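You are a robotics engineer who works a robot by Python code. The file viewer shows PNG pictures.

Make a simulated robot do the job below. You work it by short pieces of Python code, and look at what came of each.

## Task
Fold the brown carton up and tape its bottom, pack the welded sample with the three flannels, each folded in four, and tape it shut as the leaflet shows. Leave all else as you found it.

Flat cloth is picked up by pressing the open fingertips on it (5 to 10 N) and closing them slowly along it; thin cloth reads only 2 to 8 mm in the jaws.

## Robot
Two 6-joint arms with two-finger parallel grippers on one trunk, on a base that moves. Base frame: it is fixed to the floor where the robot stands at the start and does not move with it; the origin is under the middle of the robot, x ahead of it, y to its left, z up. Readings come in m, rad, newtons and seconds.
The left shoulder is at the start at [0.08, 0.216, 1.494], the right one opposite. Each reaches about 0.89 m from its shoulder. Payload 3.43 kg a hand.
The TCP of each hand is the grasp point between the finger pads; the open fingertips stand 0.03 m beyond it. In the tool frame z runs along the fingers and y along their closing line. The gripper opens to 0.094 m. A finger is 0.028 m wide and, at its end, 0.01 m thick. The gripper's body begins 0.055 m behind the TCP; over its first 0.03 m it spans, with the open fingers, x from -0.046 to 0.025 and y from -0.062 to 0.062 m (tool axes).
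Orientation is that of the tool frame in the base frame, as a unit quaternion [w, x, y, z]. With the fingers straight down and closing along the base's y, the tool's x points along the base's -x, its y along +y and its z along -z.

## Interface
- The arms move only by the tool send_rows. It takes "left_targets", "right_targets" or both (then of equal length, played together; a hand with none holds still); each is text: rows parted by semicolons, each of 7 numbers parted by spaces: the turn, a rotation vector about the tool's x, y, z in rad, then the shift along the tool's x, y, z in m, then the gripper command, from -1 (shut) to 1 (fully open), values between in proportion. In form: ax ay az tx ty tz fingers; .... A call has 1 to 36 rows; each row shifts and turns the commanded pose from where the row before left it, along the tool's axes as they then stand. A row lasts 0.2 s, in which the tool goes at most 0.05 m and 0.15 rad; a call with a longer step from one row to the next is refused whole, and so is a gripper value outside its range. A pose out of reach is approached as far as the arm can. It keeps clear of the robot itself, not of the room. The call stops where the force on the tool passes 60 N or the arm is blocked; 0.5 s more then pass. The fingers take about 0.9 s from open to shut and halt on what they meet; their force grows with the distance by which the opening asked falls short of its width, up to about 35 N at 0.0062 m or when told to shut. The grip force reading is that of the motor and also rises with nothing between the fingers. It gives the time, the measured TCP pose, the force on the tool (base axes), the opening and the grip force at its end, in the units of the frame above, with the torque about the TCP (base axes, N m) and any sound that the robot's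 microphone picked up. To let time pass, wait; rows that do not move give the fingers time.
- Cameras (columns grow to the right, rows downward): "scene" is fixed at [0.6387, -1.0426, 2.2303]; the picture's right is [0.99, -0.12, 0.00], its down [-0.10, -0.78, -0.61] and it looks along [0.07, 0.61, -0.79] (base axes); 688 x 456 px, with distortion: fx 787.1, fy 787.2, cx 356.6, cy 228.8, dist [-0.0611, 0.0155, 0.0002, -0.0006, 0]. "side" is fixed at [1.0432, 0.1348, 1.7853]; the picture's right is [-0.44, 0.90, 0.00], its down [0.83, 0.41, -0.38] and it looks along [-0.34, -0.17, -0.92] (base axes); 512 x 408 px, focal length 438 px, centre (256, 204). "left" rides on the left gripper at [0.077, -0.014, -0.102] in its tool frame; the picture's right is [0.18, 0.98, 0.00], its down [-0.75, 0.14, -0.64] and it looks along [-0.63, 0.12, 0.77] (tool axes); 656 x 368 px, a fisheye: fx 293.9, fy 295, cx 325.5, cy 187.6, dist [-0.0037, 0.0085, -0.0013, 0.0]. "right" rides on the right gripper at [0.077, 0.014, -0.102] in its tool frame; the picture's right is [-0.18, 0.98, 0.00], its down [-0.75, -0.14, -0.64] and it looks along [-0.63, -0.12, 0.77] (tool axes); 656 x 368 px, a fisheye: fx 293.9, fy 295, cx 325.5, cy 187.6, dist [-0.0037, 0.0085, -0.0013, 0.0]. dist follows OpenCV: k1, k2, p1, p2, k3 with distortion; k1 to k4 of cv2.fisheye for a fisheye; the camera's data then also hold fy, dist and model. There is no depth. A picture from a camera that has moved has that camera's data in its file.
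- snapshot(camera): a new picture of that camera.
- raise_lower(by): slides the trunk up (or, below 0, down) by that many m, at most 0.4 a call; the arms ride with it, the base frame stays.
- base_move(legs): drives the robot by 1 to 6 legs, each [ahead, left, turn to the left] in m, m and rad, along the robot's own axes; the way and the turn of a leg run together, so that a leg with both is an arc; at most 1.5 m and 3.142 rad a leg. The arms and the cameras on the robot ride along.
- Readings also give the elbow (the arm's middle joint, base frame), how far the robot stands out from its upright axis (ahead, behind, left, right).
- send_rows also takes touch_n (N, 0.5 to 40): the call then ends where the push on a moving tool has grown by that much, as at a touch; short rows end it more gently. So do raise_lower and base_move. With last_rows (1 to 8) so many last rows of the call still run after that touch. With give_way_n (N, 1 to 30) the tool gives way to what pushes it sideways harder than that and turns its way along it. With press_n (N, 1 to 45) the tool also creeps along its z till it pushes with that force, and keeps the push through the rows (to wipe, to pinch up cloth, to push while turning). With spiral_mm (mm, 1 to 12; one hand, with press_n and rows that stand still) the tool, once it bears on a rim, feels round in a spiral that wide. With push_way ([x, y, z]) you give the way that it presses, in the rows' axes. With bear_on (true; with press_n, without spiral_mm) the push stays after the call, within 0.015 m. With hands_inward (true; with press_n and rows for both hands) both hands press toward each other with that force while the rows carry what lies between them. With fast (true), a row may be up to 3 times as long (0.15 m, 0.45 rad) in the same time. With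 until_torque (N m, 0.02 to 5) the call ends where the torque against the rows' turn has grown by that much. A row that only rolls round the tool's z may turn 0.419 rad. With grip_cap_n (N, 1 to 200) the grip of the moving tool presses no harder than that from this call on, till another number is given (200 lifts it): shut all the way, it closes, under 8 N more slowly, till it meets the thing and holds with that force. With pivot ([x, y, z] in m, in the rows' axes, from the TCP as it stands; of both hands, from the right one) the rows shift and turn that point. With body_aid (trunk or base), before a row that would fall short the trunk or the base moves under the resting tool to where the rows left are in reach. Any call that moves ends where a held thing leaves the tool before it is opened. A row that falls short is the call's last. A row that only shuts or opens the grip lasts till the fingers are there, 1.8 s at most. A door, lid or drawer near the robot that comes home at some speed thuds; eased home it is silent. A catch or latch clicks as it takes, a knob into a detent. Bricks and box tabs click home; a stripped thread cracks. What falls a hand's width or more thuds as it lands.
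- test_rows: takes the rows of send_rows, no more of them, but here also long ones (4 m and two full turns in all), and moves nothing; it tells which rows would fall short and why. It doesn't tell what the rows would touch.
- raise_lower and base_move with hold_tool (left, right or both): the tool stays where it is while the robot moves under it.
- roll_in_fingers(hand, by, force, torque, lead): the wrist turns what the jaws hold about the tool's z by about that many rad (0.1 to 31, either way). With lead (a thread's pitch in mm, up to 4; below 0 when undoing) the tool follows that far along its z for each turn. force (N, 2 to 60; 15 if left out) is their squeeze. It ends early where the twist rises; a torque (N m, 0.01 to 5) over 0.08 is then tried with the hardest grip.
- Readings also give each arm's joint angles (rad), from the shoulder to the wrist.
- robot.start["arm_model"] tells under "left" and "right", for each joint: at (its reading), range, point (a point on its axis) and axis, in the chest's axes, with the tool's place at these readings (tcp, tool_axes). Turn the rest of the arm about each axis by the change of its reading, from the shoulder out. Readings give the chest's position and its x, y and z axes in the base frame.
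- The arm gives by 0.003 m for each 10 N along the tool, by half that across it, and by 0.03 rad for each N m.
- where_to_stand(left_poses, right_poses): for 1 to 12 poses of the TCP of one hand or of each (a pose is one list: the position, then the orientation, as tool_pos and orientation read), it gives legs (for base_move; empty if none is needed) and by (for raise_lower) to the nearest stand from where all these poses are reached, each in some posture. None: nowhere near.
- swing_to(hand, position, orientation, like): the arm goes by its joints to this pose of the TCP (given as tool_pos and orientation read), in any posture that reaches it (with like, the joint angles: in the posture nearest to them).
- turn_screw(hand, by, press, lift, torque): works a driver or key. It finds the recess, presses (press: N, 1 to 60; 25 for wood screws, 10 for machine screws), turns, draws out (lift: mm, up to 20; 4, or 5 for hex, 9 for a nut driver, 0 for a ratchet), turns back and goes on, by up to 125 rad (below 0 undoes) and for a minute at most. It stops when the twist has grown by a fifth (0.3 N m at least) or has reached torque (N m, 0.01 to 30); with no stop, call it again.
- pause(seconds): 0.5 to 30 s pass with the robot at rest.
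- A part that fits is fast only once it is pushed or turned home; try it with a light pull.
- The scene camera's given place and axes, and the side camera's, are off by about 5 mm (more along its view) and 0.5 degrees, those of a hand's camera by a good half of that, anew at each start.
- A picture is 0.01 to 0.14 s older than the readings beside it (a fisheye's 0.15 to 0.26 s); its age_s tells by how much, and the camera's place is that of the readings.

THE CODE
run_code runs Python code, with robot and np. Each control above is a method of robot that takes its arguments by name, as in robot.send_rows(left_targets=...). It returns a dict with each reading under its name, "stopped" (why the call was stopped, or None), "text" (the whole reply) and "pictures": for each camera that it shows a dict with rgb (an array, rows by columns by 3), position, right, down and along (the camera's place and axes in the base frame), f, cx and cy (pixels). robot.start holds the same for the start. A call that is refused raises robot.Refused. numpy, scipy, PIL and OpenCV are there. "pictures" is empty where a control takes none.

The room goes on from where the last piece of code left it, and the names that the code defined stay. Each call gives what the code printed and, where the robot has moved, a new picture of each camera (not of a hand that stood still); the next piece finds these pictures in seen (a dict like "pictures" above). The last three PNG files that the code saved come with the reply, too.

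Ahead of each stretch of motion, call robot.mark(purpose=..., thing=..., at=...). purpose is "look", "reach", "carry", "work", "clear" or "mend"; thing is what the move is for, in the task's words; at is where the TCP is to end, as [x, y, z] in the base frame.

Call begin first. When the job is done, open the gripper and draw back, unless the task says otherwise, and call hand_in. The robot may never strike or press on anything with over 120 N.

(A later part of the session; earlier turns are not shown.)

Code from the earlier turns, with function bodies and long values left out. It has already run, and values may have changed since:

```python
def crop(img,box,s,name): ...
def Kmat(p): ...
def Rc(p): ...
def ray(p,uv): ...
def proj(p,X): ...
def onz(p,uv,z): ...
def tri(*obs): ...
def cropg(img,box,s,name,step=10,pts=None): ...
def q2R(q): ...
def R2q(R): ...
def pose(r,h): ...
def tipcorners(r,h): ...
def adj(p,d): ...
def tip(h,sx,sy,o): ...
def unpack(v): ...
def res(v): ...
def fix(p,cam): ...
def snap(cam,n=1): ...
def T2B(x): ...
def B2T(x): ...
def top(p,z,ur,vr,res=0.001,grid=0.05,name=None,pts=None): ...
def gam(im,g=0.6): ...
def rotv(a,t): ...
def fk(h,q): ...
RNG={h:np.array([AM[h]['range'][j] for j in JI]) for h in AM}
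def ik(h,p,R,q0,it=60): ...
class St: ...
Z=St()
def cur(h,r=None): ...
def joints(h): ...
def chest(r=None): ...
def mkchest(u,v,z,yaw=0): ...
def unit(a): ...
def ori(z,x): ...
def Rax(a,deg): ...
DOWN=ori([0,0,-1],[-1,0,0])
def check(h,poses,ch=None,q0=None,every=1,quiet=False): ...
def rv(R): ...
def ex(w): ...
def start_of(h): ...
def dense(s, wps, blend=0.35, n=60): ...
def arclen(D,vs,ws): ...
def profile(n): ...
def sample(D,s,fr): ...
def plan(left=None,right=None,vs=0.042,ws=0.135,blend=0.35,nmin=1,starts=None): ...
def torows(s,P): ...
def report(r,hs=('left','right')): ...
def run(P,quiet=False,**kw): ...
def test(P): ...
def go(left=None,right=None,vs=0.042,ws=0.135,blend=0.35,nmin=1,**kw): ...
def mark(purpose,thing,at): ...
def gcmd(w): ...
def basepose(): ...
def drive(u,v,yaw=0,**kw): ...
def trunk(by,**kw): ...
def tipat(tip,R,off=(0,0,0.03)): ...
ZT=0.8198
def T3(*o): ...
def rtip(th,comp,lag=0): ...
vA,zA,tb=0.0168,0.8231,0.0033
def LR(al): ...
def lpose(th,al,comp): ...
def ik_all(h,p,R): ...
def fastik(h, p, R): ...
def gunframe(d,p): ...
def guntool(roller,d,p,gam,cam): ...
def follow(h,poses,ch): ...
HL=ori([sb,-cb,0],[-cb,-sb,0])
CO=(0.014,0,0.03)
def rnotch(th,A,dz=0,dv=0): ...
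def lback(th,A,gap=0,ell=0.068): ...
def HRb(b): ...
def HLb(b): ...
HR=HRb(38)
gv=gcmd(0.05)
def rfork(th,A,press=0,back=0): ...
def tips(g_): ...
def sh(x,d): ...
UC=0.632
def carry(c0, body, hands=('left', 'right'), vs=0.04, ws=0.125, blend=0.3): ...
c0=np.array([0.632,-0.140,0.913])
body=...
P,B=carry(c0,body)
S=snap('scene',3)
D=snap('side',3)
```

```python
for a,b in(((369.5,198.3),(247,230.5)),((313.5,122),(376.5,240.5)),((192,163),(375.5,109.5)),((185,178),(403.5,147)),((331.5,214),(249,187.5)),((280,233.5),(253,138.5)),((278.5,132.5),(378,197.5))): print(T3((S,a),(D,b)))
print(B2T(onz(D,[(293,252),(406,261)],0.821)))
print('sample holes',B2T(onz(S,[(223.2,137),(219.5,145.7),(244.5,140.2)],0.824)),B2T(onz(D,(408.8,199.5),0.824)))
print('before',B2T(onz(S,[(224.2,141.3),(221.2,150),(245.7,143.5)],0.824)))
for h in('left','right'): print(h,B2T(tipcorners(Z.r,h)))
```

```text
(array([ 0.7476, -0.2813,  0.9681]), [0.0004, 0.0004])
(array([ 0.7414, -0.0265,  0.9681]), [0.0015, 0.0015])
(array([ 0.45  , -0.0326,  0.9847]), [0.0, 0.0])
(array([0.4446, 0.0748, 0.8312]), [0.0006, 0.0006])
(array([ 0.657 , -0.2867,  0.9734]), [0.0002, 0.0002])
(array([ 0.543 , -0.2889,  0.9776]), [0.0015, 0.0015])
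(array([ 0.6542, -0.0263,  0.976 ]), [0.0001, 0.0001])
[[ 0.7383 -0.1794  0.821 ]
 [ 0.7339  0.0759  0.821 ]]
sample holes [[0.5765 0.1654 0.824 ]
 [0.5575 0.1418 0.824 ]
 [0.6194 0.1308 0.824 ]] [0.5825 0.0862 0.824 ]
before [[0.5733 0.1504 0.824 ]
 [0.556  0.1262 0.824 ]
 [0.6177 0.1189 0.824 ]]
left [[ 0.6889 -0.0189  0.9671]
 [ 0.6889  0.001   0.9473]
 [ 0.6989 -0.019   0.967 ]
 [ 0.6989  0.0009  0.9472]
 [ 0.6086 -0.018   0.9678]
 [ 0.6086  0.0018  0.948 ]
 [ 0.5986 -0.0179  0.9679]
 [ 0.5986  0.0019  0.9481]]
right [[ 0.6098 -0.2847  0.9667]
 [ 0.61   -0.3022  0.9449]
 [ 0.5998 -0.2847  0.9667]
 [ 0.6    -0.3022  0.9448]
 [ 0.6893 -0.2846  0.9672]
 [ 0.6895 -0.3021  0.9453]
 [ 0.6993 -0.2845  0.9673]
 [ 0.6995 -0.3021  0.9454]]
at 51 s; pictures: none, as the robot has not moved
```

```python
def PIT(p,cam=1): 
    R=Rax('v',-(90-p))@DOWN
    return R if cam==1 else R@np.diag([-1,-1,1])
def margins(h,poses,ch=None,q0=None):
    c,C=ch or chest(); q=joints(h) if q0 is None else np.array(q0); Q=[]; Dm=0
    for x in poses:
        s,D=fastik(h,C.T@(x[0]-c),C.T@x[1]); Dm=max(Dm,D)
        if not s: return 'out of reach %.3f'%D
        cand=[]
        for a in s:
            a=a.copy()
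            for k in(3,5): a[k]+=2*np.pi*np.round((q[k]-a[k])/(2*np.pi))
            cand.append(a)
        q=min(cand,key=lambda a:np.abs(a-q).sum()); Q.append(q)
    Q=np.array(Q); m=np.minimum(Q-RNG[h][:,0],RNG[h][:,1]-Q).min(0)
    return 'mar %s  min|q6| %.2f maxdq %.2f Dmax %.3f end %s'%(m.round(2),np.abs(Q[:,4]).min(),np.abs(np.diff(Q,axis=0)).max() if len(Q)>1 else 0,Dm,Q[-1].round(2))
for vc in(-0.06,-0.10,-0.15):
  for p0 in(0,-15):
    for h,sg in(('left',1),('right',-1)):
        c0=np.array([0.595,vc,0.913]); gp=c0+[-0.122,sg*0.131,0.02]; R=PIT(p0)
        W=[(np.array([0.50,vc+sg*0.22,1.03]),PIT(55)@ex([0,0,-sg*0.3]),gv),(gp-[0.09,0,-0.02],PIT(p0+8),gv),(gp,R,gv)]
        Pp=plan(**{h:W})[h]
        for f in np.linspace(0,90,16):
            c=np.array([0.595+0.04*f/90,vc+(-0.15-vc)*min(1,f/90),ZT+0.1465*np.sin(np.radians(f))+0.0933*np.cos(np.radians(f))+0.015]); Q=Rax('v',f)
            Pp.append((c+Q@(gp-c0),Q@R))
        print(vc,p0,h,margins(h,Pp))
```

```text
-0.06 0 left mar [ 0.63  0.4   0.2  -0.71 -0.09 -0.59]  min|q6| 0.15 maxdq 1.29 Dmax 0.600 end [-0.12  0.43  1.67  3.14  2.1  -3.01]
-0.06 0 right mar [ 0.37  0.68  0.32  1.04 -0.07  0.83]  min|q6| 0.97 maxdq 0.25 Dmax 0.617 end [-0.23  0.47  1.6  -0.   -2.07  0.21]
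-0.06 -15 left mar [ 0.55  0.44  0.22 -0.24  0.11 -0.02]  min|q6| 0.05 maxdq 0.79 Dmax 0.622 end [-0.13  0.29  1.86  3.1   1.89 -3.01]
-0.06 -15 right mar [0.36 0.68 0.33 0.76 0.13 0.55]  min|q6| 0.90 maxdq 0.32 Dmax 0.652 end [-0.26  0.33  1.8  -0.06 -1.88  0.21]
-0.1 0 left mar [ 1.04  0.36  0.2  -0.28 -0.09 -0.02]  min|q6| 0.15 maxdq 1.13 Dmax 0.600 end [-0.12  0.43  1.67  3.14  2.1  -3.01]
-0.1 0 right mar [ 0.4   0.59  0.3   0.97 -0.07  0.79]  min|q6| 0.87 maxdq 0.31 Dmax 0.617 end [-0.23  0.47  1.6  -0.   -2.07  0.21]
-0.1 -15 left mar [ 0.86  0.39  0.22 -3.38  0.11 -3.15]  min|q6| 0.22 maxdq 1.20 Dmax 0.621 end [-0.13  0.29  1.86  6.24 -1.89 -6.15]
-0.1 -15 right mar [0.39 0.59 0.31 0.68 0.13 0.51]  min|q6| 0.81 maxdq 0.30 Dmax 0.641 end [-0.26  0.33  1.8  -0.06 -1.88  0.21]
-0.15 0 left mar [ 0.48  0.4   0.22  0.61 -0.09  0.54]  min|q6| 0.46 maxdq 0.71 Dmax 0.600 end [-0.12  0.43  1.67  0.   -2.1   0.13]
-0.15 0 right mar [ 0.46  0.49  0.27  0.82 -0.07  0.68]  min|q6| 0.71 maxdq 0.45 Dmax 0.617 end [-0.23  0.47  1.6  -0.   -2.07  0.21]
-0.15 -15 left mar [0.44 0.42 0.23 0.34 0.11 0.28]  min|q6| 0.41 maxdq 0.77 Dmax 0.625 end [-0.13  0.29  1.86 -0.04 -1.89  0.13]
-0.15 -15 right mar [0.44 0.49 0.29 0.53 0.13 0.41]  min|q6| 0.66 maxdq 0.43 Dmax 0.631 end [-0.26  0.33  1.8  -0.06 -1.88  0.21]
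at 51 s; pictures: none, as the robot has not moved
```

```python
mark('mend','brown carton',[0.40,-0.28,0.93])
pr,Rr=Z.cmd['right']
r=go(right=[(pr+[0,-0.035,0.01],Rr),(np.array([0.50,-0.39,1.03]),PIT(55)@ex([0,0,0.3]),gv),(np.array([0.40,-0.33,0.98]),PIT(10),gcmd(0.07))])
report(r,('left',))
S=snap('scene',3); D=snap('side',3)
cropg(S['rgb'],(170,90,400,300),5,'a.png',10)
cropg(D['rgb'],(200,80,450,290),5,'b.png',10)
```

```text
t=56.5 stopped=None
 r p=[ 0.4001 -0.3314  0.9795] F=[ 0.  -0.2  0.5] T=[0.26 0.23 0.05] gap=0.0698 fg=0.1 q=[-1.16 -0.7   1.8  -1.6  -1.11  2.  ] dev=[ 0.1 -1.4 -0.5] 0.011
 right joints allow a turn about the tool's z of: [0.873, -4.887] | stops so far: 1, the hardest at 66 N
t=56.5 stopped=None
 l p=[0.6499 0.0105 0.9773] F=[-0.2  0.9 -0.2] T=[-0.08  0.18  0.06] gap=0.0803 fg=0.0 q=[ 0.25  0.37  1.17  0.77 -1.71  1.39] dev=[ 0.9 -0.1 -1.3] 0.002
 right joints allow a turn about the tool's z of: [0.873, -4.887] | stops so far: 1, the hardest at 66 N
at 56 s; pictures: scene, right, side, a.png, b.png
```

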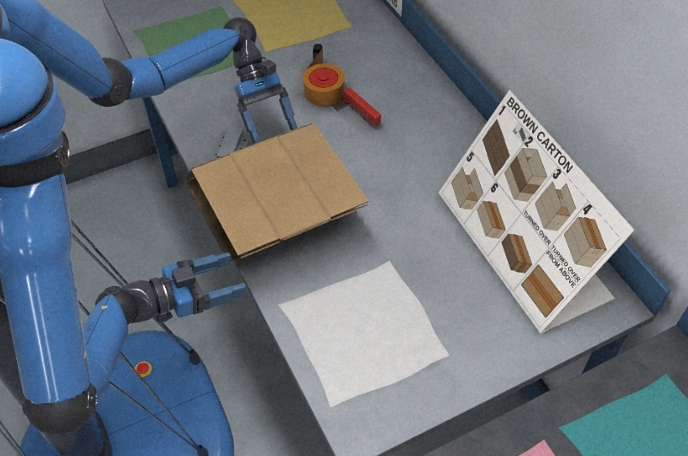

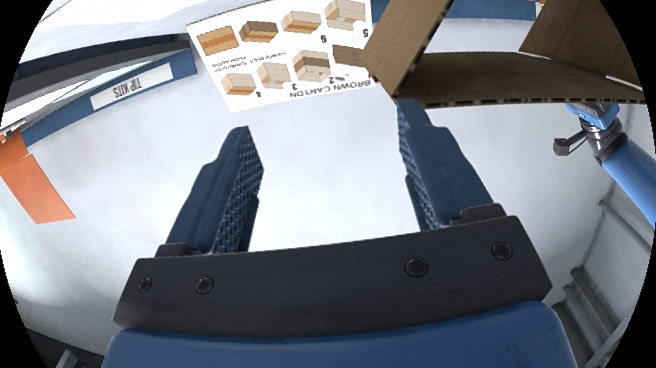

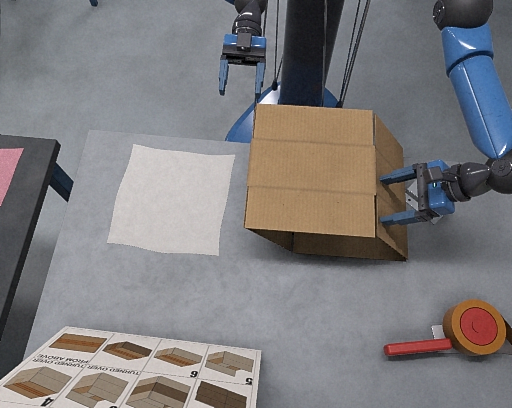

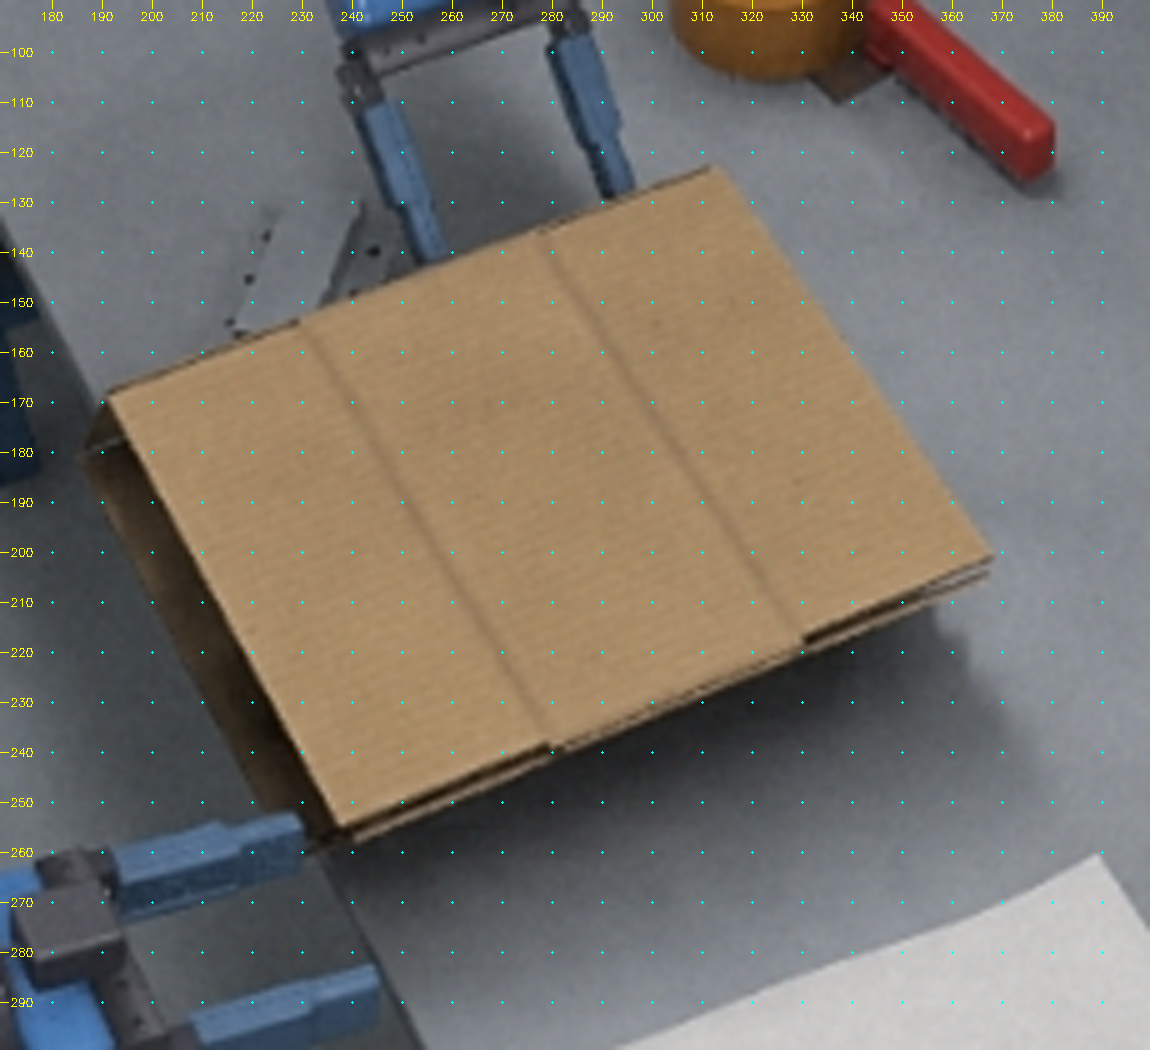

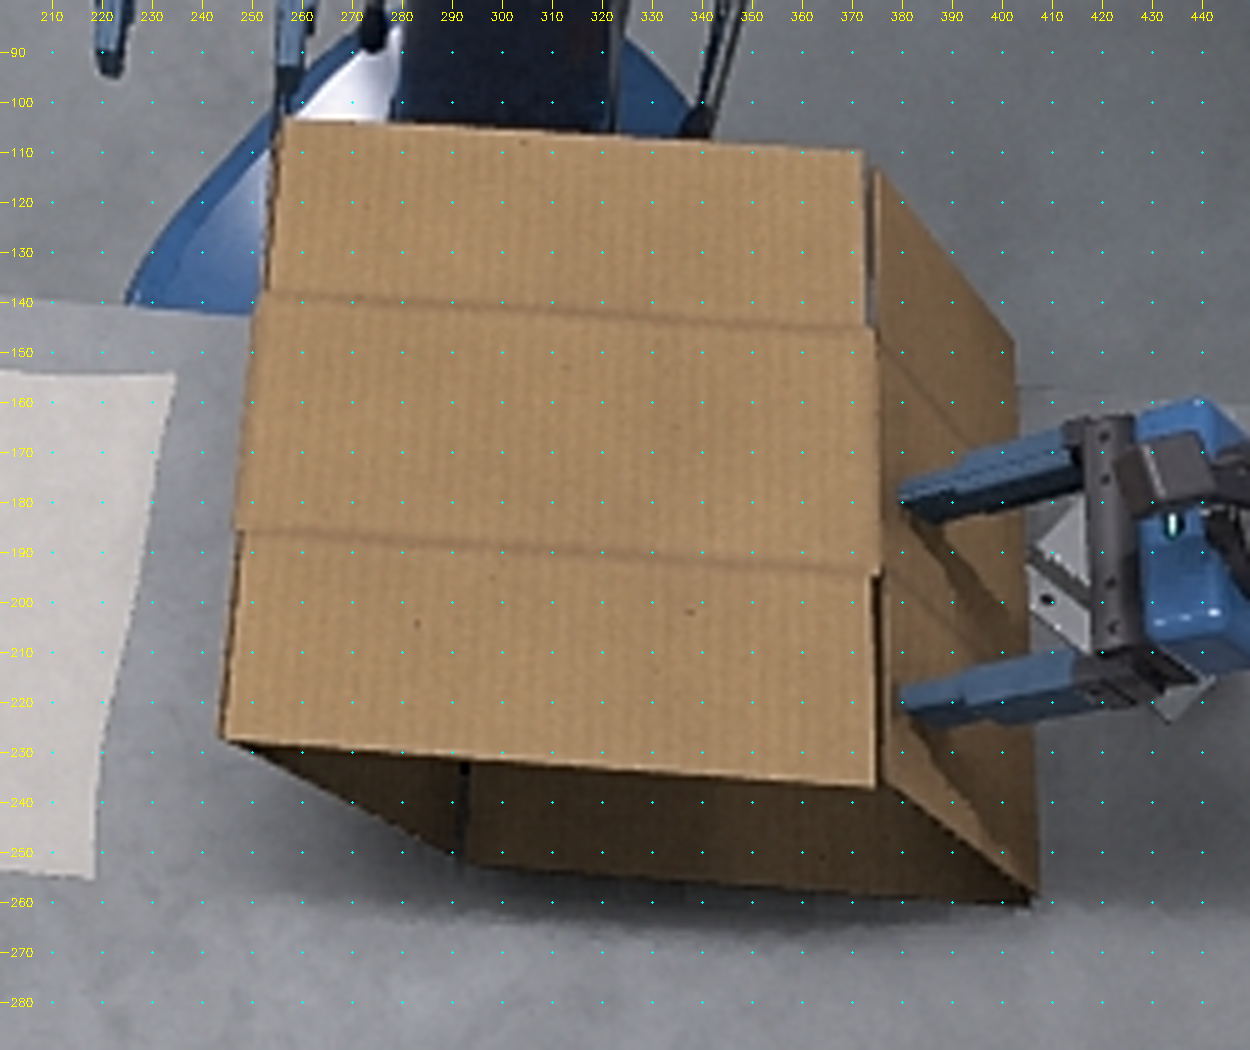

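```python
pl,Rl=Z.cmd['left']
W=[(pl+[0,0.07,0.02],Rl),(np.array([0.60,0.135,1.03]),Rl@ex(0.4*rv(Rl.T@PIT(65)))),(np.array([0.47,0.10,1.06]),PIT(65),gcmd(0.07))]
P=plan(left=W,vs=0.035); print(margins('left',P['left']))
r=run(P)
S=snap('scene',3); D=snap('side',3)
cropg(S['rgb'],(160,80,390,290),5,'a.png',10)
cropg(D['rgb'],(200,80,450,290),5,'b.png',10)
```

```text
mar [1.47 0.79 0.19 2.1  0.01 1.63]  min|q6| 1.59 maxdq 0.11 Dmax 0.608 end [ 0.28 -0.36  2.38  0.11 -1.59 -0.23]
t=60.8 stopped=None
 l p=[0.4716 0.0996 1.0601] F=[-0.1 -0.2  0.5] T=[ 0.11 -0.28  0.04] gap=0.0693 fg=0.0 q=[ 0.27 -0.35  2.38  0.1  -1.61 -0.23] dev=[ 1.6 -0.4  0.1] 0.007
 left joints allow a turn about the tool's z of: [2.618, -3.142] | stops so far: 1, the hardest at 66 N
at 61 s; pictures: scene, left, side, a.png, b.png
```

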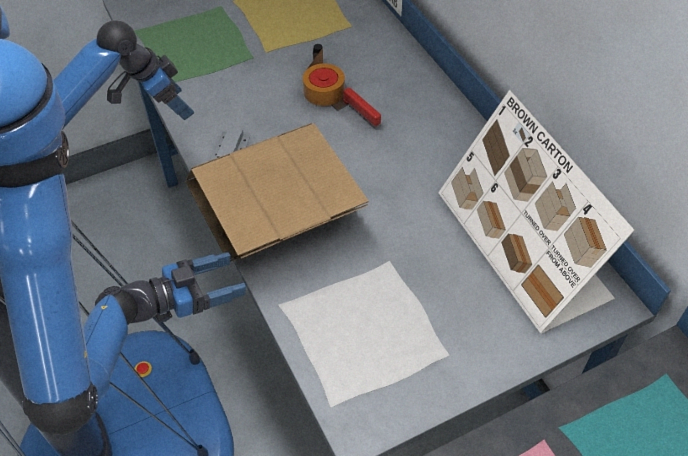

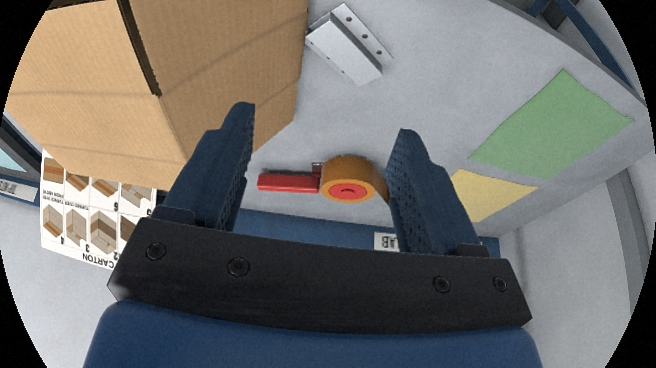

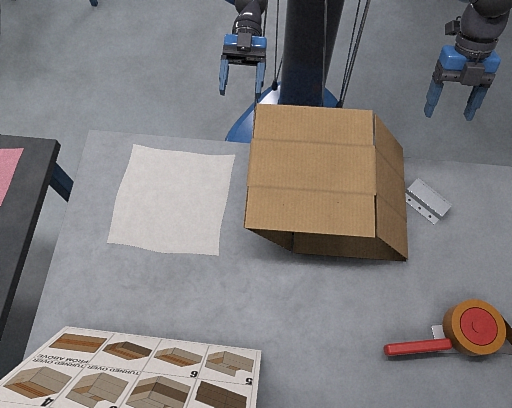

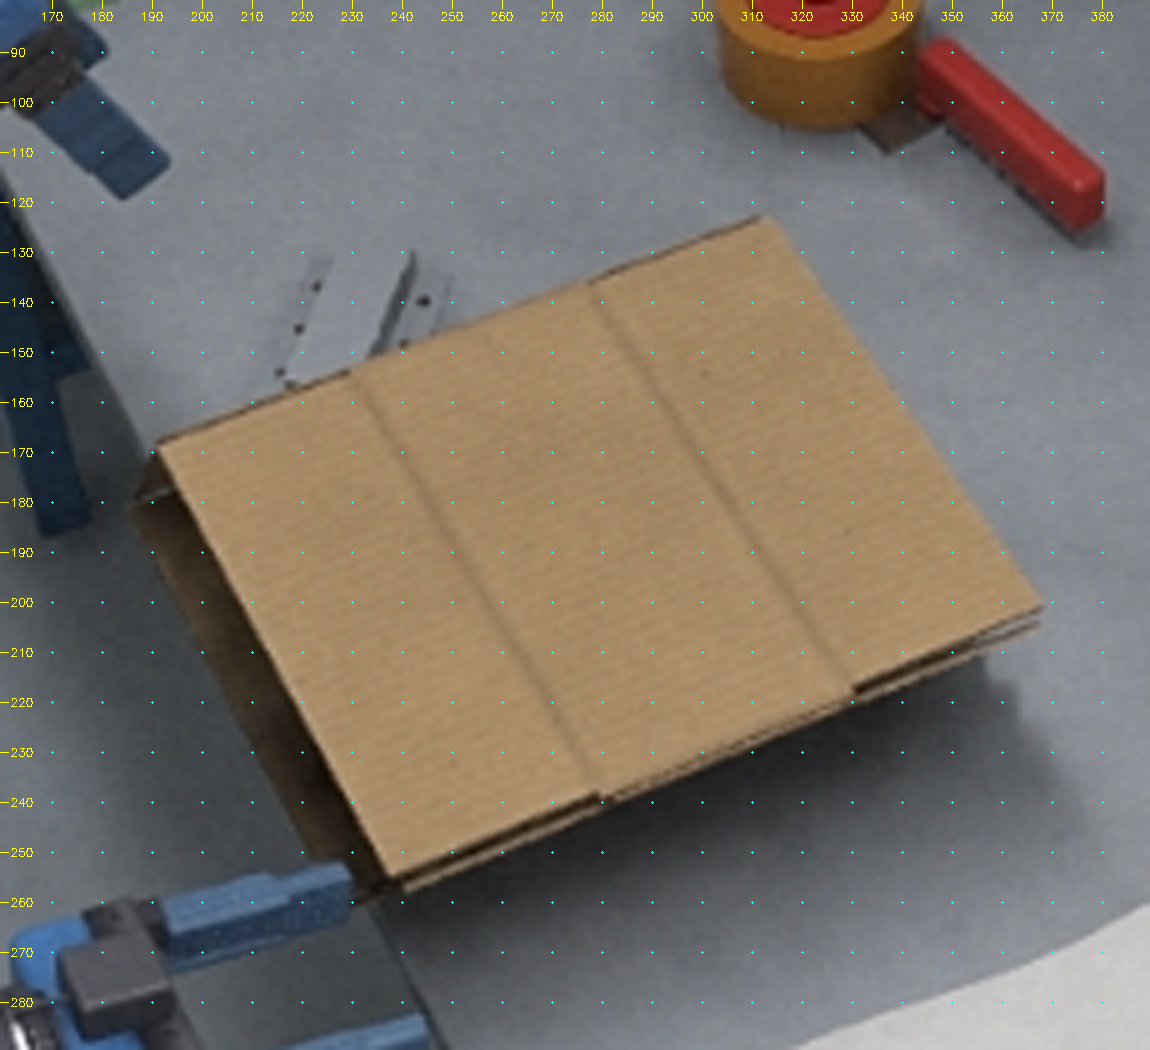

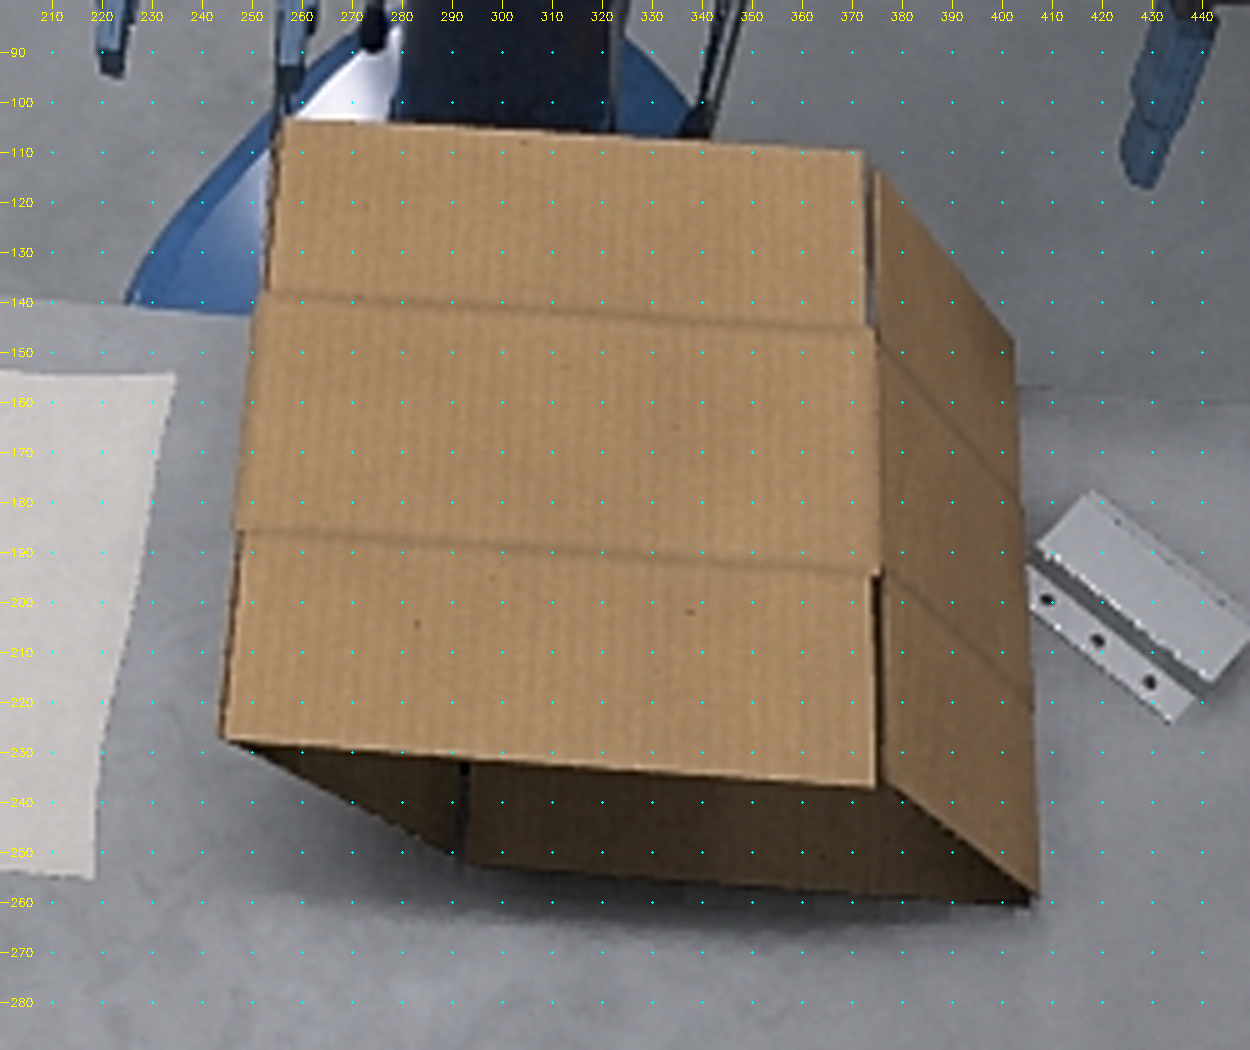

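```python
Rw=snap('right',3); Lw=snap('left',6)
for a,b in(((368,200.7),(244.5,227.5)),((313,122.7),(374.5,237)),((191,169),(372.5,109.7)),((186.5,180),(402.5,148.5)),((237.5,255),(257,103.5))): print(T3((S,a),(D,b)))
print(B2T(onz(D,[(293.5,252.5),(406,261)],0.821)))
cropg(gam(Rw['rgb']),(330,0,656,130),4.5,'a.png',10)
cropg(Lw['rgb'],(240,130,420,220),8,'b.png',10)
```

```text
(array([ 0.7417, -0.2866,  0.9688]), [0.0, 0.0])
(array([ 0.737 , -0.0323,  0.9734]), [0.0008, 0.0008])
(array([ 0.4437, -0.0368,  0.9736]), [0.0007, 0.0007])
(array([0.4462, 0.0735, 0.8252]), [0.0014, 0.0014])
(array([ 0.4481, -0.2908,  0.9679]), [0.0001, 0.0001])
[[ 0.7394 -0.1782  0.821 ]
 [ 0.7339  0.0759  0.821 ]]
at 61 s; pictures: a.png, b.png
```

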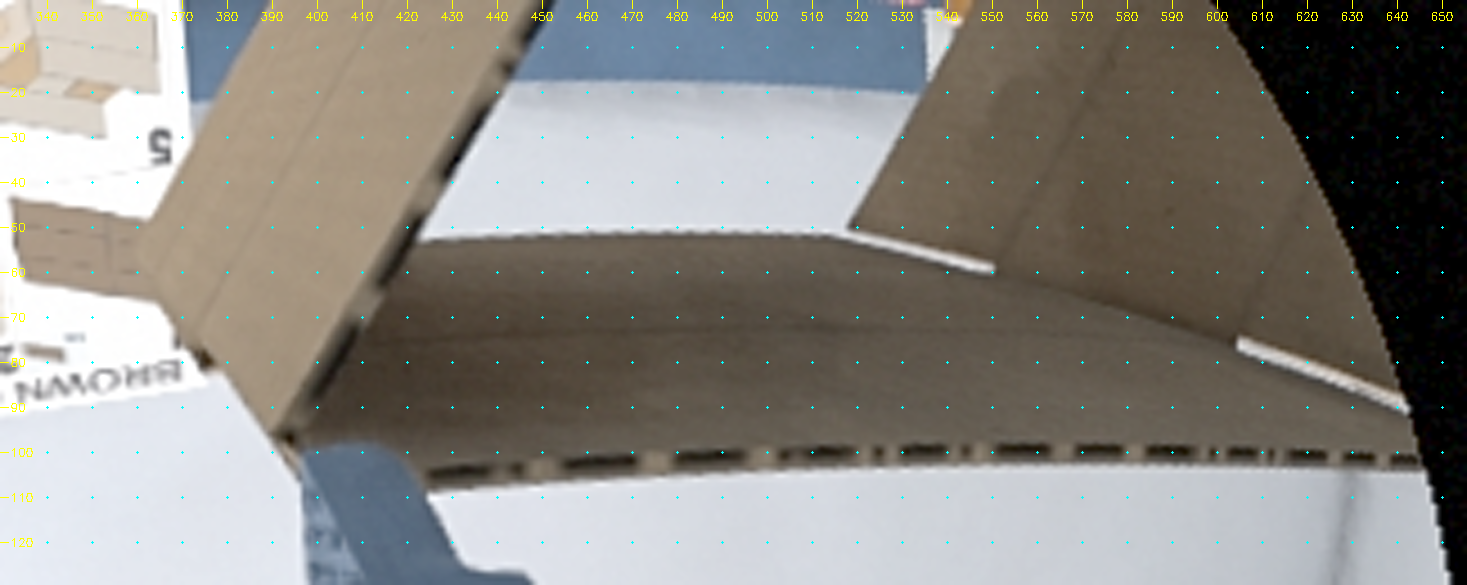

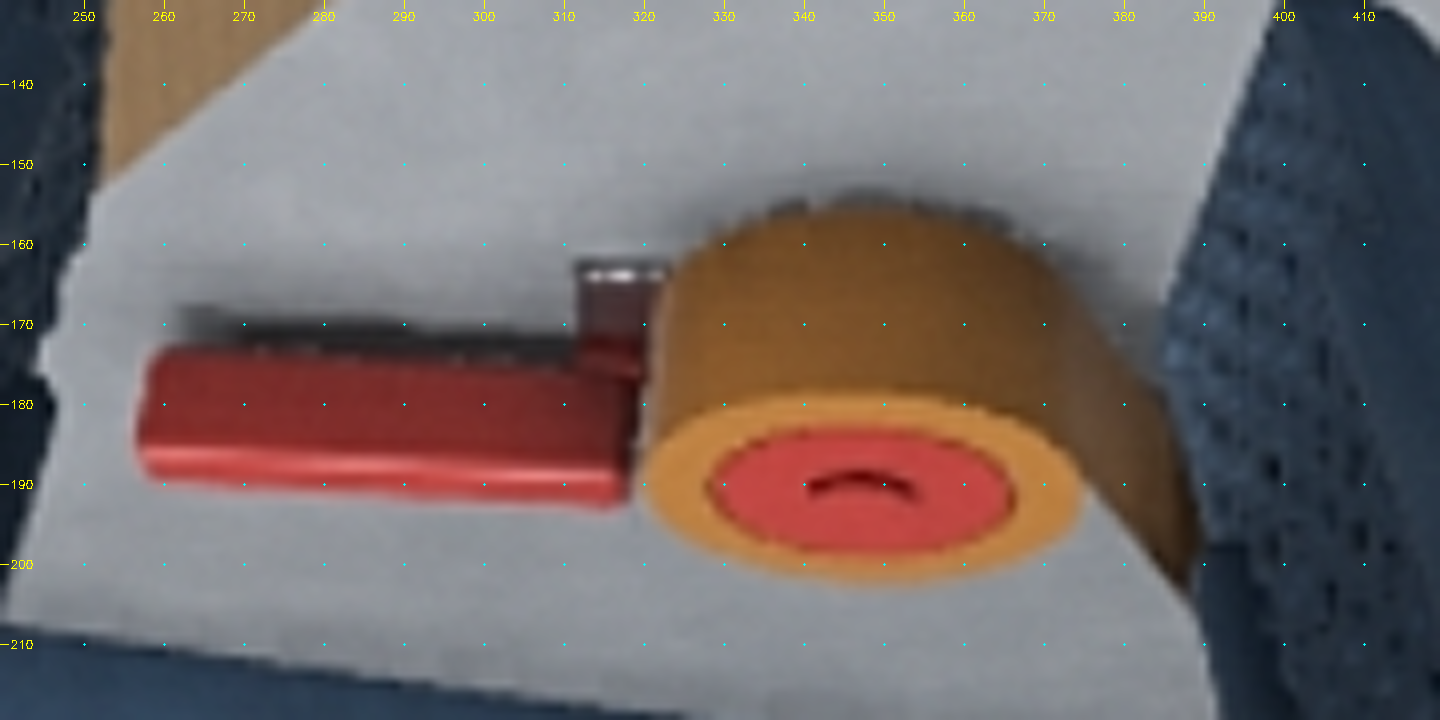

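```python
def onplane(p,uv,p0,n):
    d=B2T(np.atleast_2d(ray(p,uv))); o=B2T(p['position']); n=np.array(n,float)
    return (o+d*(((np.array(p0)-o)@n)/(d@n))[:,None]).squeeze()
print(onplane(Rw,[(393.5,95),(420,53),(451,3)],[0.452,0,0],[1,0,0]))
g4=gcmd(0.04); GP=-15
def rflap(th,H,back=0,g_=g4,ell=0.10,u0=0.452):
    t=np.radians(th); R=Rax('u',90-th)@PIT(GP)
    return (np.array([u0+0.024,H-ell*np.cos(t)-0.0016*np.sin(t),zA+ell*np.sin(t)-0.0016*np.cos(t)])-np.array([back,0,0]),R,g_)
P=plan(right=[rflap(52.6,-0.1855,0.085),rflap(52.6,-0.1855,0)]); print(margins('right',P['right']),rflap(52.6,-0.1855)[1].round(2))
P2=plan(right=[rflap(52.6,-0.1855,0.085),rflap(52.6,-0.1855,0),rflap(70,-0.24),rflap(90,-0.30)]); print(margins('right',P2['right']))
gl=np.array([0.476,-0.30+0.2616,zA+0.10])
P3=plan(left=[(np.array([0.42,-0.02,1.08]),PIT(55)),(np.array([0.385,-0.07,0.98]),PIT(10)),(gl-[0.085,0,0],PIT(GP),g4),(gl,PIT(GP),g4)]); print(margins('left',P3['left']))
check('left',P3['left'],every=2);
```

```text
[[ 0.452  -0.2919  0.9636]
 [ 0.452  -0.2749  0.9419]
 [ 0.452  -0.2542  0.9152]]
mar [ 0.4   0.47  0.65  0.86  0.29 -0.19]  min|q6| 1.17 maxdq 0.22 Dmax 0.665 end [-1.04 -0.02  0.69 -2.01 -1.5   3.2 ] [[ 0.26  0.    0.97]
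 [ 0.59  0.79 -0.16]
 [-0.77  0.61  0.21]]
mar [ 0.4   0.48  0.69  0.41  0.32 -0.16]  min|q6| 1.17 maxdq 0.22 Dmax 0.662 end [-0.69 -0.23  0.96 -2.46 -1.26  2.69]
mar [0.32 0.43 0.07 0.44 0.37 0.33]  min|q6| 1.09 maxdq 0.42 Dmax 0.637 end [-0.7  -0.25  0.97 -2.42 -1.28  2.67]
l 0 p [0.465 0.087 1.062] q [ 0.23 -0.4   2.4   0.09 -1.56 -0.19] err 0.000 mar 0.16 dq 0.05 elb [0.08 0.02 1.15] wr [0.37 0.09 1.25]
l 2 p [0.438 0.024 1.073] q [-0.13 -0.55  2.5  -0.08 -1.4   0.14] err 0.000 mar 0.07 dq 0.23 elb [0.03 0.07 1.17] wr [0.33 0.02 1.25]
l 4 p [ 0.413 -0.03   1.06 ] q [-0.68 -0.69  2.43 -0.51 -1.16  0.76] err 0.000 mar 0.13 dq 0.32 elb [0.03 0.18 1.19] wr [ 0.27 -0.03  1.21]
l 6 p [ 0.402 -0.046  1.028] q [-1.09 -0.72  2.21 -1.   -1.14  1.39] err 0.000 mar 0.35 dq 0.31 elb [0.09 0.23 1.2 ] wr [ 0.23 -0.05  1.13]
l 8 p [ 0.39  -0.062  0.995] q [-1.43 -0.64  1.92 -1.32 -1.38  1.82] err 0.000 mar 0.43 dq 0.18 elb [0.16 0.23 1.18] wr [ 0.19 -0.06  1.05]
l 10 p [ 0.387 -0.06   0.962] q [-1.55 -0.53  1.57 -1.54 -1.55  2.1 ] err 0.000 mar 0.32 dq 0.18 elb [0.18 0.2  1.16] wr [ 0.18 -0.06  0.97]
l 12 p [ 0.394 -0.041  0.929] q [-1.41 -0.38  1.12 -1.82 -1.64  2.41] err 0.000 mar 0.37 dq 0.25 elb [0.17 0.14 1.14] wr [ 0.19 -0.04  0.88]
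l 14 p [ 0.462 -0.038  0.923] q [-0.77 -0.27  0.98 -2.35 -1.32  2.64] err 0.000 mar 0.36 dq 0.22 elb [0.14 0.09 1.13] wr [ 0.26 -0.04  0.87]
l 15 p [ 0.476 -0.038  0.923] q [-0.7  -0.25  0.97 -2.42 -1.28  2.67] err 0.000 mar 0.33 dq 0.08 elb [0.14 0.08 1.13] wr [ 0.28 -0.04  0.87]
at 61 s; pictures: none, as the robot has not moved
```

```python
def standup(gp,R,c0,c1,clear=0.015):
    out=[]
    for f in np.linspace(0,90,16):
        c=c0+(c1-c0)*f/90; c[2]=ZT+0.1465*np.sin(np.radians(f))+0.0933*np.cos(np.radians(f))+(clear if f<90 else 0); Q=Rax('v',f)
        out.append((c+Q@(gp-c0),Q@R))
    return out
for GP in(-10,-5,0):
  for ell in(0.10,0.115):
    for uc in(0.64,0.67):
        Pp=plan(right=[rflap(52.6,-0.1855,0.075,ell=ell),rflap(52.6,-0.1855,0,ell=ell),rflap(70,-0.24,ell=ell),rflap(90,-0.29,ell=ell)],blend=0)['right']
        Pp+=standup(Pp[-1][0],Pp[-1][1],np.array([0.595,-0.16,0.913]),np.array([uc,-0.15,0.9]))
        print(GP,ell,uc,margins('right',Pp))
```

```text
-10 0.1 0.64 mar [ 0.44  0.48  0.29  0.54  0.1  -0.11]  min|q6| 0.64 maxdq 0.37 Dmax 0.647 end [-0.25  0.35  1.73 -0.04 -1.91  0.21]
-10 0.1 0.67 mar [ 0.44  0.48  0.32  0.54  0.14 -0.11]  min|q6| 0.61 maxdq 0.39 Dmax 0.647 end [-0.24  0.42  1.61 -0.04 -1.86  0.2 ]
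-10 0.115 0.64 mar [ 0.45  0.47  0.29  0.56  0.11 -0.07]  min|q6| 0.63 maxdq 0.38 Dmax 0.634 end [-0.24  0.38  1.67 -0.04 -1.89  0.21]
-10 0.115 0.67 mar [ 0.45  0.47  0.32  0.56  0.15 -0.07]  min|q6| 0.61 maxdq 0.40 Dmax 0.634 end [-0.23  0.46  1.55 -0.04 -1.84  0.2 ]
-5 0.1 0.64 mar [ 0.44  0.47  0.28  0.63  0.03 -0.06]  min|q6| 0.65 maxdq 0.38 Dmax 0.632 end [-0.24  0.39  1.67 -0.02 -1.97  0.21]
-5 0.1 0.67 mar [ 0.44  0.47  0.32  0.63  0.06 -0.06]  min|q6| 0.63 maxdq 0.40 Dmax 0.632 end [-0.23  0.47  1.54 -0.02 -1.93  0.2 ]
-5 0.115 0.64 mar [ 0.45  0.47  0.28  0.66  0.04 -0.02]  min|q6| 0.64 maxdq 0.38 Dmax 0.618 end [-0.24  0.43  1.61 -0.02 -1.95  0.21]
-5 0.115 0.67 mar [ 0.45  0.47  0.32  0.66  0.08 -0.02]  min|q6| 0.62 maxdq 0.40 Dmax 0.618 end [-0.22  0.51  1.48 -0.02 -1.9   0.2 ]
0 0.1 0.64 mar [ 0.45  0.47  0.28  0.73 -0.04 -0.02]  min|q6| 0.65 maxdq 0.37 Dmax 0.616 end [-0.23  0.44  1.59 -0.   -2.03  0.21]
0 0.1 0.67 mar [ 0.45  0.47  0.31  0.73 -0.   -0.02]  min|q6| 0.63 maxdq 0.39 Dmax 0.616 end [-0.22  0.52  1.46 -0.   -1.98  0.2 ]
0 0.115 0.64 mar [ 0.46  0.47  0.28  0.76 -0.03  0.01]  min|q6| 0.65 maxdq 0.38 Dmax 0.602 end [-0.23  0.48  1.53 -0.   -2.01  0.21]
0 0.115 0.67 mar [0.46 0.47 0.31 0.76 0.02 0.01]  min|q6| 0.64 maxdq 0.40 Dmax 0.602 end [-0.22  0.56  1.39 -0.   -1.95  0.2 ]
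at 61 s; pictures: none, as the robot has not moved
```

```python
GP=-10; ELL=0.11
def rflap(th,H,back=0,g_=g4,ell=ELL,u0=0.452,roll=None):
    t=np.radians(th); R=Rax('u',90-th if roll is None else roll)@PIT(GP)
    return (np.array([u0+0.024-back,H-ell*np.cos(t)-0.0016*np.sin(t),zA+ell*np.sin(t)-0.0016*np.cos(t)]),R,g_)
P=plan(right=[rflap(52.6,-0.1855,0.068,roll=27),rflap(52.6,-0.1855,0,roll=28)],blend=0.25); print(margins('right',P['right'])); test(P)
mark('reach','brown carton',P['right'][-1][0])
r=run(P)
```

```text
mar [0.5  0.48 0.81 0.81 0.47 0.05]  min|q6| 1.16 maxdq 0.20 Dmax 0.641 end [-0.99 -0.15  0.93 -2.06 -1.34  2.96]
right hand would fall short: row 2, 3, 4, 5 (row 2: the arm would meet the robot's body; short by 0.008 m and 0.052 rad; another posture of the arm reaches the last pose; with body_aid the robot looks for a place from which the rows are in reach)
t=61.7 stopped=None
 r p=[ 0.4013 -0.3192  0.968 ] F=[0.1 0.9 1.5] T=[ 0.34  0.33 -0.1 ] gap=0.0626 fg=0.0 q=[-1.24 -0.64  1.7  -1.63 -1.21  2.13] dev=[-74.7 -65.6  58.5] 0.516
 right hand out of reach, approached as far as the arm can: row 2 (row 2: the arm would meet the robot's body; short by 0.008 m and 0.052 rad) | right joints allow a turn about the tool's z of: [0.873, -5.061] | stops so far: 1, the hardest at 66 N
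at 62 s; pictures: scene, right, side
```

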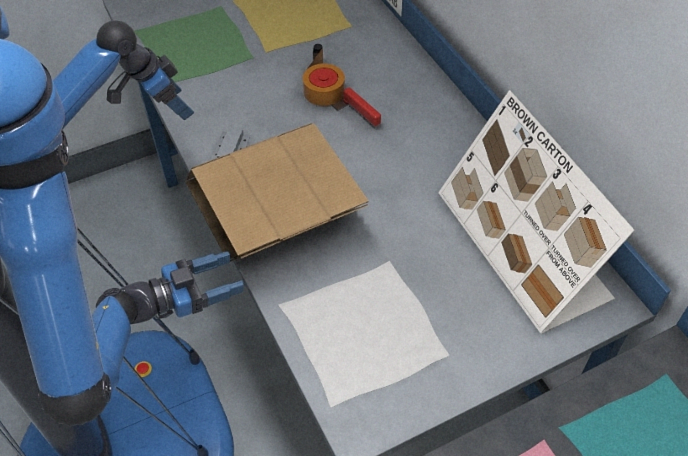

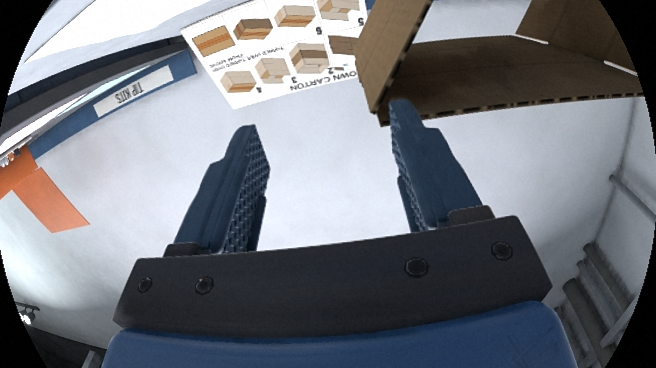

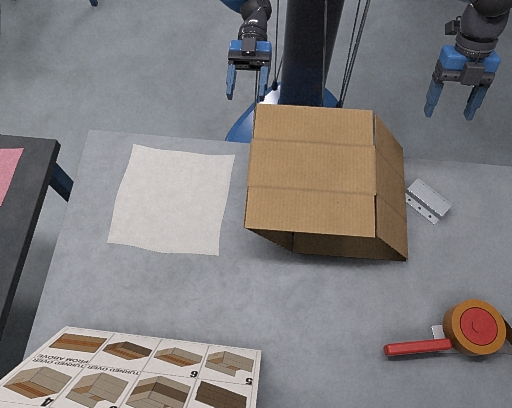

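```python
def run(P,quiet=False,**kw):
    n=len(next(iter(P.values()))); k=int(np.ceil(n/36)); cuts=np.linspace(0,n,k+1).round().astype(int)
    for a,b in zip(cuts[:-1],cuts[1:]):
        args={h+'_targets':torows(start_of(h),P[h][a:b]) for h in P}
        r=robot.send_rows(**args,**kw); Z.r=r; Z.log.append(r['text'])
        r['bad']=bool(r['stopped']) or 'out of reach' in r['text'] or 'short by' in r['text']
        for h in P:
            Z.g[h]=P[h][b-1][2]
            if r['bad'] or any(x in kw for x in('press_n','give_way_n','body_aid')): Z.cmd.pop(h,None)
            else: Z.cmd[h]=P[h][b-1][:2]
        if r['bad']: break
    if not quiet: report(r,tuple(P))
    return r
def test(P,verbose=True):
    n=len(next(iter(P.values()))); st_=int(np.ceil(n/36))
    t=robot.test_rows(**{h+'_targets':torows(start_of(h),P[h][::-1][::st_][::-1]) for h in P})['text']
    ok='short' not in t or 'no row' in t
    if verbose or not ok: print('TEST:',t)
    return ok
def safe(P,**kw):
    if test(P,False): return run(P,**kw)
    print('not run'); return {'bad':True,'stopped':'not run'}
def go(left=None,right=None,vs=0.042,ws=0.135,blend=0.35,nmin=1,**kw): return safe(plan(left,right,vs,ws,blend,nmin),**kw)
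Z.cmd.pop('right'); Z.g['right']=gcmd(0.063)
for bu in(0.04,0.01):
  for bv in(-0.17,-0.13):
    for zc in(1.494,1.46):
        ch=mkchest(bu,bv,zc,-0.02); vc=bv
        Pp=plan(right=[rflap(52.6,-0.1855,0.068,roll=27),rflap(52.6,-0.1855,0,roll=28),rflap(70,-0.22),rflap(90,vc-0.13,u0=0.47)],blend=0,starts={'right':rflap(52.6,-0.1855,0.07,roll=27)})['right']
        Pp+=standup(Pp[-1][0],Pp[-1][1],np.array([0.613,vc,0.913]),np.array([0.64,-0.15,0.9]))
        print(bu,bv,zc,'R',margins('right',Pp,ch,[-1,-.2,1,-2,-1.3,2.8]))
        gl=np.array([0.494,vc+0.1316,zA+ELL]); Pl=[(gl-[0.07,0,0],PIT(GP)),(gl,PIT(GP))]+standup(gl,PIT(GP),np.array([0.613,vc,0.913]),np.array([0.64,-0.15,0.9]))
        print('              L',margins('left',Pl,ch,[-1,-.2,1,-2,-1.3,2.5]))
```

```text
0.04 -0.17 1.494 R mar [ 0.87  0.79  0.44  0.27  0.2  -0.02]  min|q6| 0.43 maxdq 0.54 Dmax 0.652 end [-0.22  0.52  1.45 -0.04 -1.8   0.19]
              L mar [1.19 0.76 0.4  0.27 0.17 0.28]  min|q6| 0.40 maxdq 0.60 Dmax 0.625 end [-0.1   0.48  1.52 -0.02 -1.82  0.12]
0.04 -0.17 1.46 R mar [0.87 0.77 0.37 0.32 0.11 0.12]  min|q6| 0.44 maxdq 0.54 Dmax 0.620 end [-0.22  0.55  1.5  -0.04 -1.89  0.19]
              L mar [1.19 0.73 0.32 0.33 0.08 0.37]  min|q6| 0.40 maxdq 0.56 Dmax 0.593 end [-0.1   0.51  1.57 -0.02 -1.91  0.11]
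0.04 -0.13 1.494 R mar [ 1.02  0.78  0.43  0.27  0.19 -0.1 ]  min|q6| 0.40 maxdq 0.60 Dmax 0.644 end [-0.15  0.5   1.48 -0.02 -1.81  0.12]
              L mar [1.19 0.76 0.42 0.27 0.18 0.28]  min|q6| 0.43 maxdq 0.54 Dmax 0.625 end [-0.18  0.5   1.49 -0.04 -1.81  0.19]
0.04 -0.13 1.46 R mar [1.02 0.76 0.35 0.32 0.1  0.02]  min|q6| 0.40 maxdq 0.57 Dmax 0.612 end [-0.15  0.54  1.53 -0.02 -1.9   0.12]
              L mar [1.19 0.74 0.34 0.33 0.09 0.37]  min|q6| 0.44 maxdq 0.53 Dmax 0.593 end [-0.18  0.53  1.55 -0.04 -1.9   0.19]
0.01 -0.17 1.494 R mar [ 1.    0.86  0.52  0.2   0.25 -0.07]  min|q6| 0.38 maxdq 0.59 Dmax 0.660 end [-0.21  0.61  1.3  -0.03 -1.73  0.19]
              L mar [1.32 0.83 0.48 0.21 0.22 0.23]  min|q6| 0.35 maxdq 0.65 Dmax 0.634 end [-0.1   0.56  1.38 -0.02 -1.77  0.11]
0.01 -0.17 1.46 R mar [1.   0.84 0.44 0.26 0.16 0.07]  min|q6| 0.39 maxdq 0.62 Dmax 0.628 end [-0.21  0.63  1.36 -0.03 -1.82  0.18]
              L mar [1.32 0.8  0.4  0.26 0.13 0.32]  min|q6| 0.36 maxdq 0.66 Dmax 0.602 end [-0.1   0.59  1.44 -0.02 -1.85  0.11]
0.01 -0.13 1.494 R mar [ 1.15  0.85  0.51  0.2   0.24 -0.15]  min|q6| 0.35 maxdq 0.65 Dmax 0.652 end [-0.14  0.59  1.33 -0.02 -1.75  0.12]
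              L mar [1.32 0.84 0.5  0.21 0.23 0.23]  min|q6| 0.38 maxdq 0.59 Dmax 0.634 end [-0.17  0.58  1.35 -0.03 -1.75  0.18]
0.01 -0.13 1.46 R mar [ 1.15  0.83  0.43  0.26  0.15 -0.03]  min|q6| 0.36 maxdq 0.66 Dmax 0.620 end [-0.14  0.62  1.39 -0.02 -1.84  0.11]
              L mar [1.32 0.8  0.42 0.26 0.14 0.32]  min|q6| 0.39 maxdq 0.62 Dmax 0.602 end [-0.17  0.61  1.41 -0.03 -1.84  0.18]
at 62 s; pictures: none, as the robot has not moved
```

```python
mark('reach','brown carton',rflap(52.6,-0.1855,0,roll=30)[0])
drive(0.03,-0.17,-0.021); trunk(-0.033)
P=plan(right=[rflap(52.6,-0.1855,0.075,roll=27),rflap(52.6,-0.1855,0,roll=30)],blend=0.25); print(margins('right',P['right'])); test(P)
```

```text
t=63.3 stopped=None
 l p=[0.3993 0.099  1.0619] F=[-0.8 -0.   0.9] T=[ 0.07 -0.26 -0.01] gap=0.0693 fg=0.0 q=[ 0.28 -0.36  2.38  0.1  -1.6  -0.23]
 r p=[ 0.3316 -0.32    0.9694] F=[ 0.6 -0.3  0.8] T=[0.17 0.36 0.11] gap=0.0626 fg=0.1 q=[-1.24 -0.64  1.7  -1.63 -1.21  2.13]
 stops so far: 1, the hardest at 66 N
base (array([ 0.0316, -0.1685]), np.float64(-0.015488070372917884)) [ 0.0246 -0.1696  1.4937]
t=64.4 stopped=None
 l p=[0.4044 0.0991 1.0275] F=[0.3 0.7 1.1] T=[-0.1   0.08  0.15] gap=0.0693 fg=0.1 q=[ 0.27 -0.36  2.38  0.1  -1.6  -0.23]
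 r p=[ 0.3361 -0.3201  0.935 ] F=[-0.7  0.1  0.7] T=[0.12 0.19 0.09] gap=0.0626 fg=0.0 q=[-1.23 -0.64  1.7  -1.63 -1.21  2.13]
 stops so far: 1, the hardest at 66 N
chest [ 0.0316 -0.1694  1.4612]
mar [0.67 0.54 0.9  0.67 0.72 0.05]  min|q6| 1.10 maxdq 0.16 Dmax 0.625 end [-0.75 -0.12  1.06 -2.19 -1.1   2.95]
TEST: right hand would fall short: row 1, 2, 3, 4, 5 (row 1: the arm would meet the robot's body; short by 0.007 m and 0.035 rad; another posture of the arm reaches the last pose; with body_aid the robot looks for a place from which the rows are in reach)
at 64 s; pictures: scene, right, left, side
```

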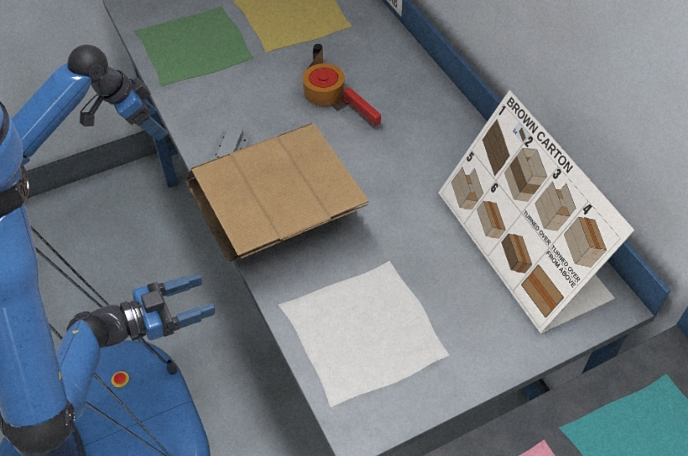

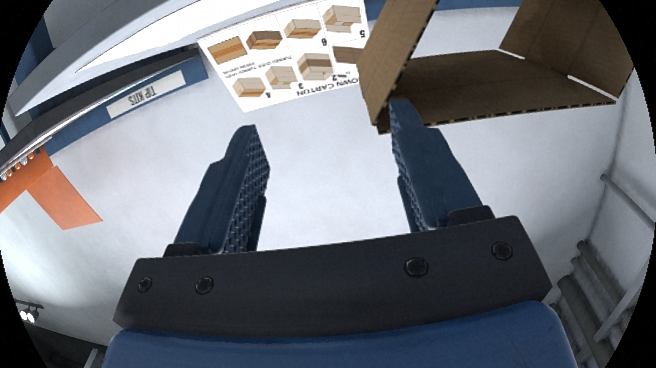

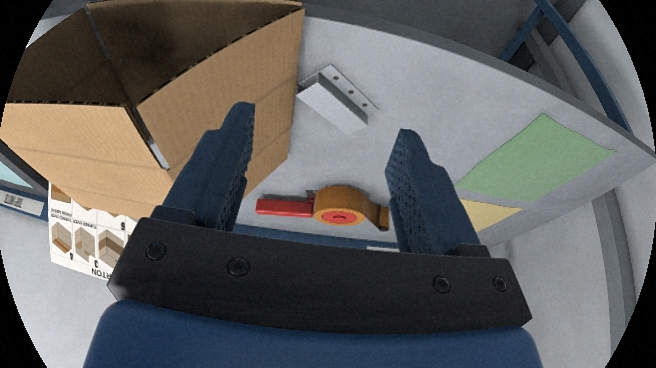

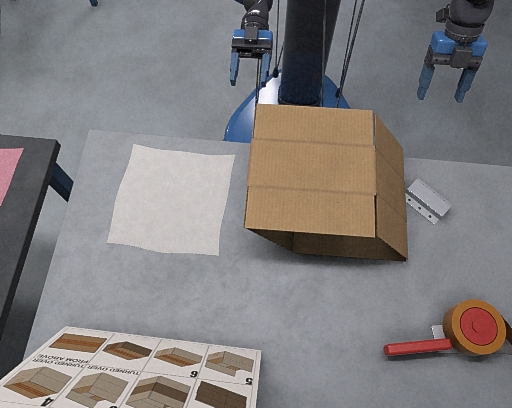

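```python
Lw=snap('left',10); cropg(gam(Lw['rgb'],0.7),(300,170,410,245),12,'a.png',10)
for u1,back in((0.385,0.066),(0.40,0.058)):
    P=plan(right=[(np.array([u1,-0.315,0.93]),Z.cmd.get('right',cur('right'))[1]),rflap(52.6,-0.1855,back,roll=25),rflap(52.6,-0.1855,0,roll=30)],blend=0.3); print(margins('right',P['right'])); 
    if test(P): break
```

```text
mar [0.8  0.53 0.88 0.67 0.8  0.05]  min|q6| 0.86 maxdq 0.24 Dmax 0.625 end [-0.75 -0.12  1.06 -2.19 -1.1   2.95]
TEST: every row is in reach
at 64 s; pictures: scene, side, a.png
```

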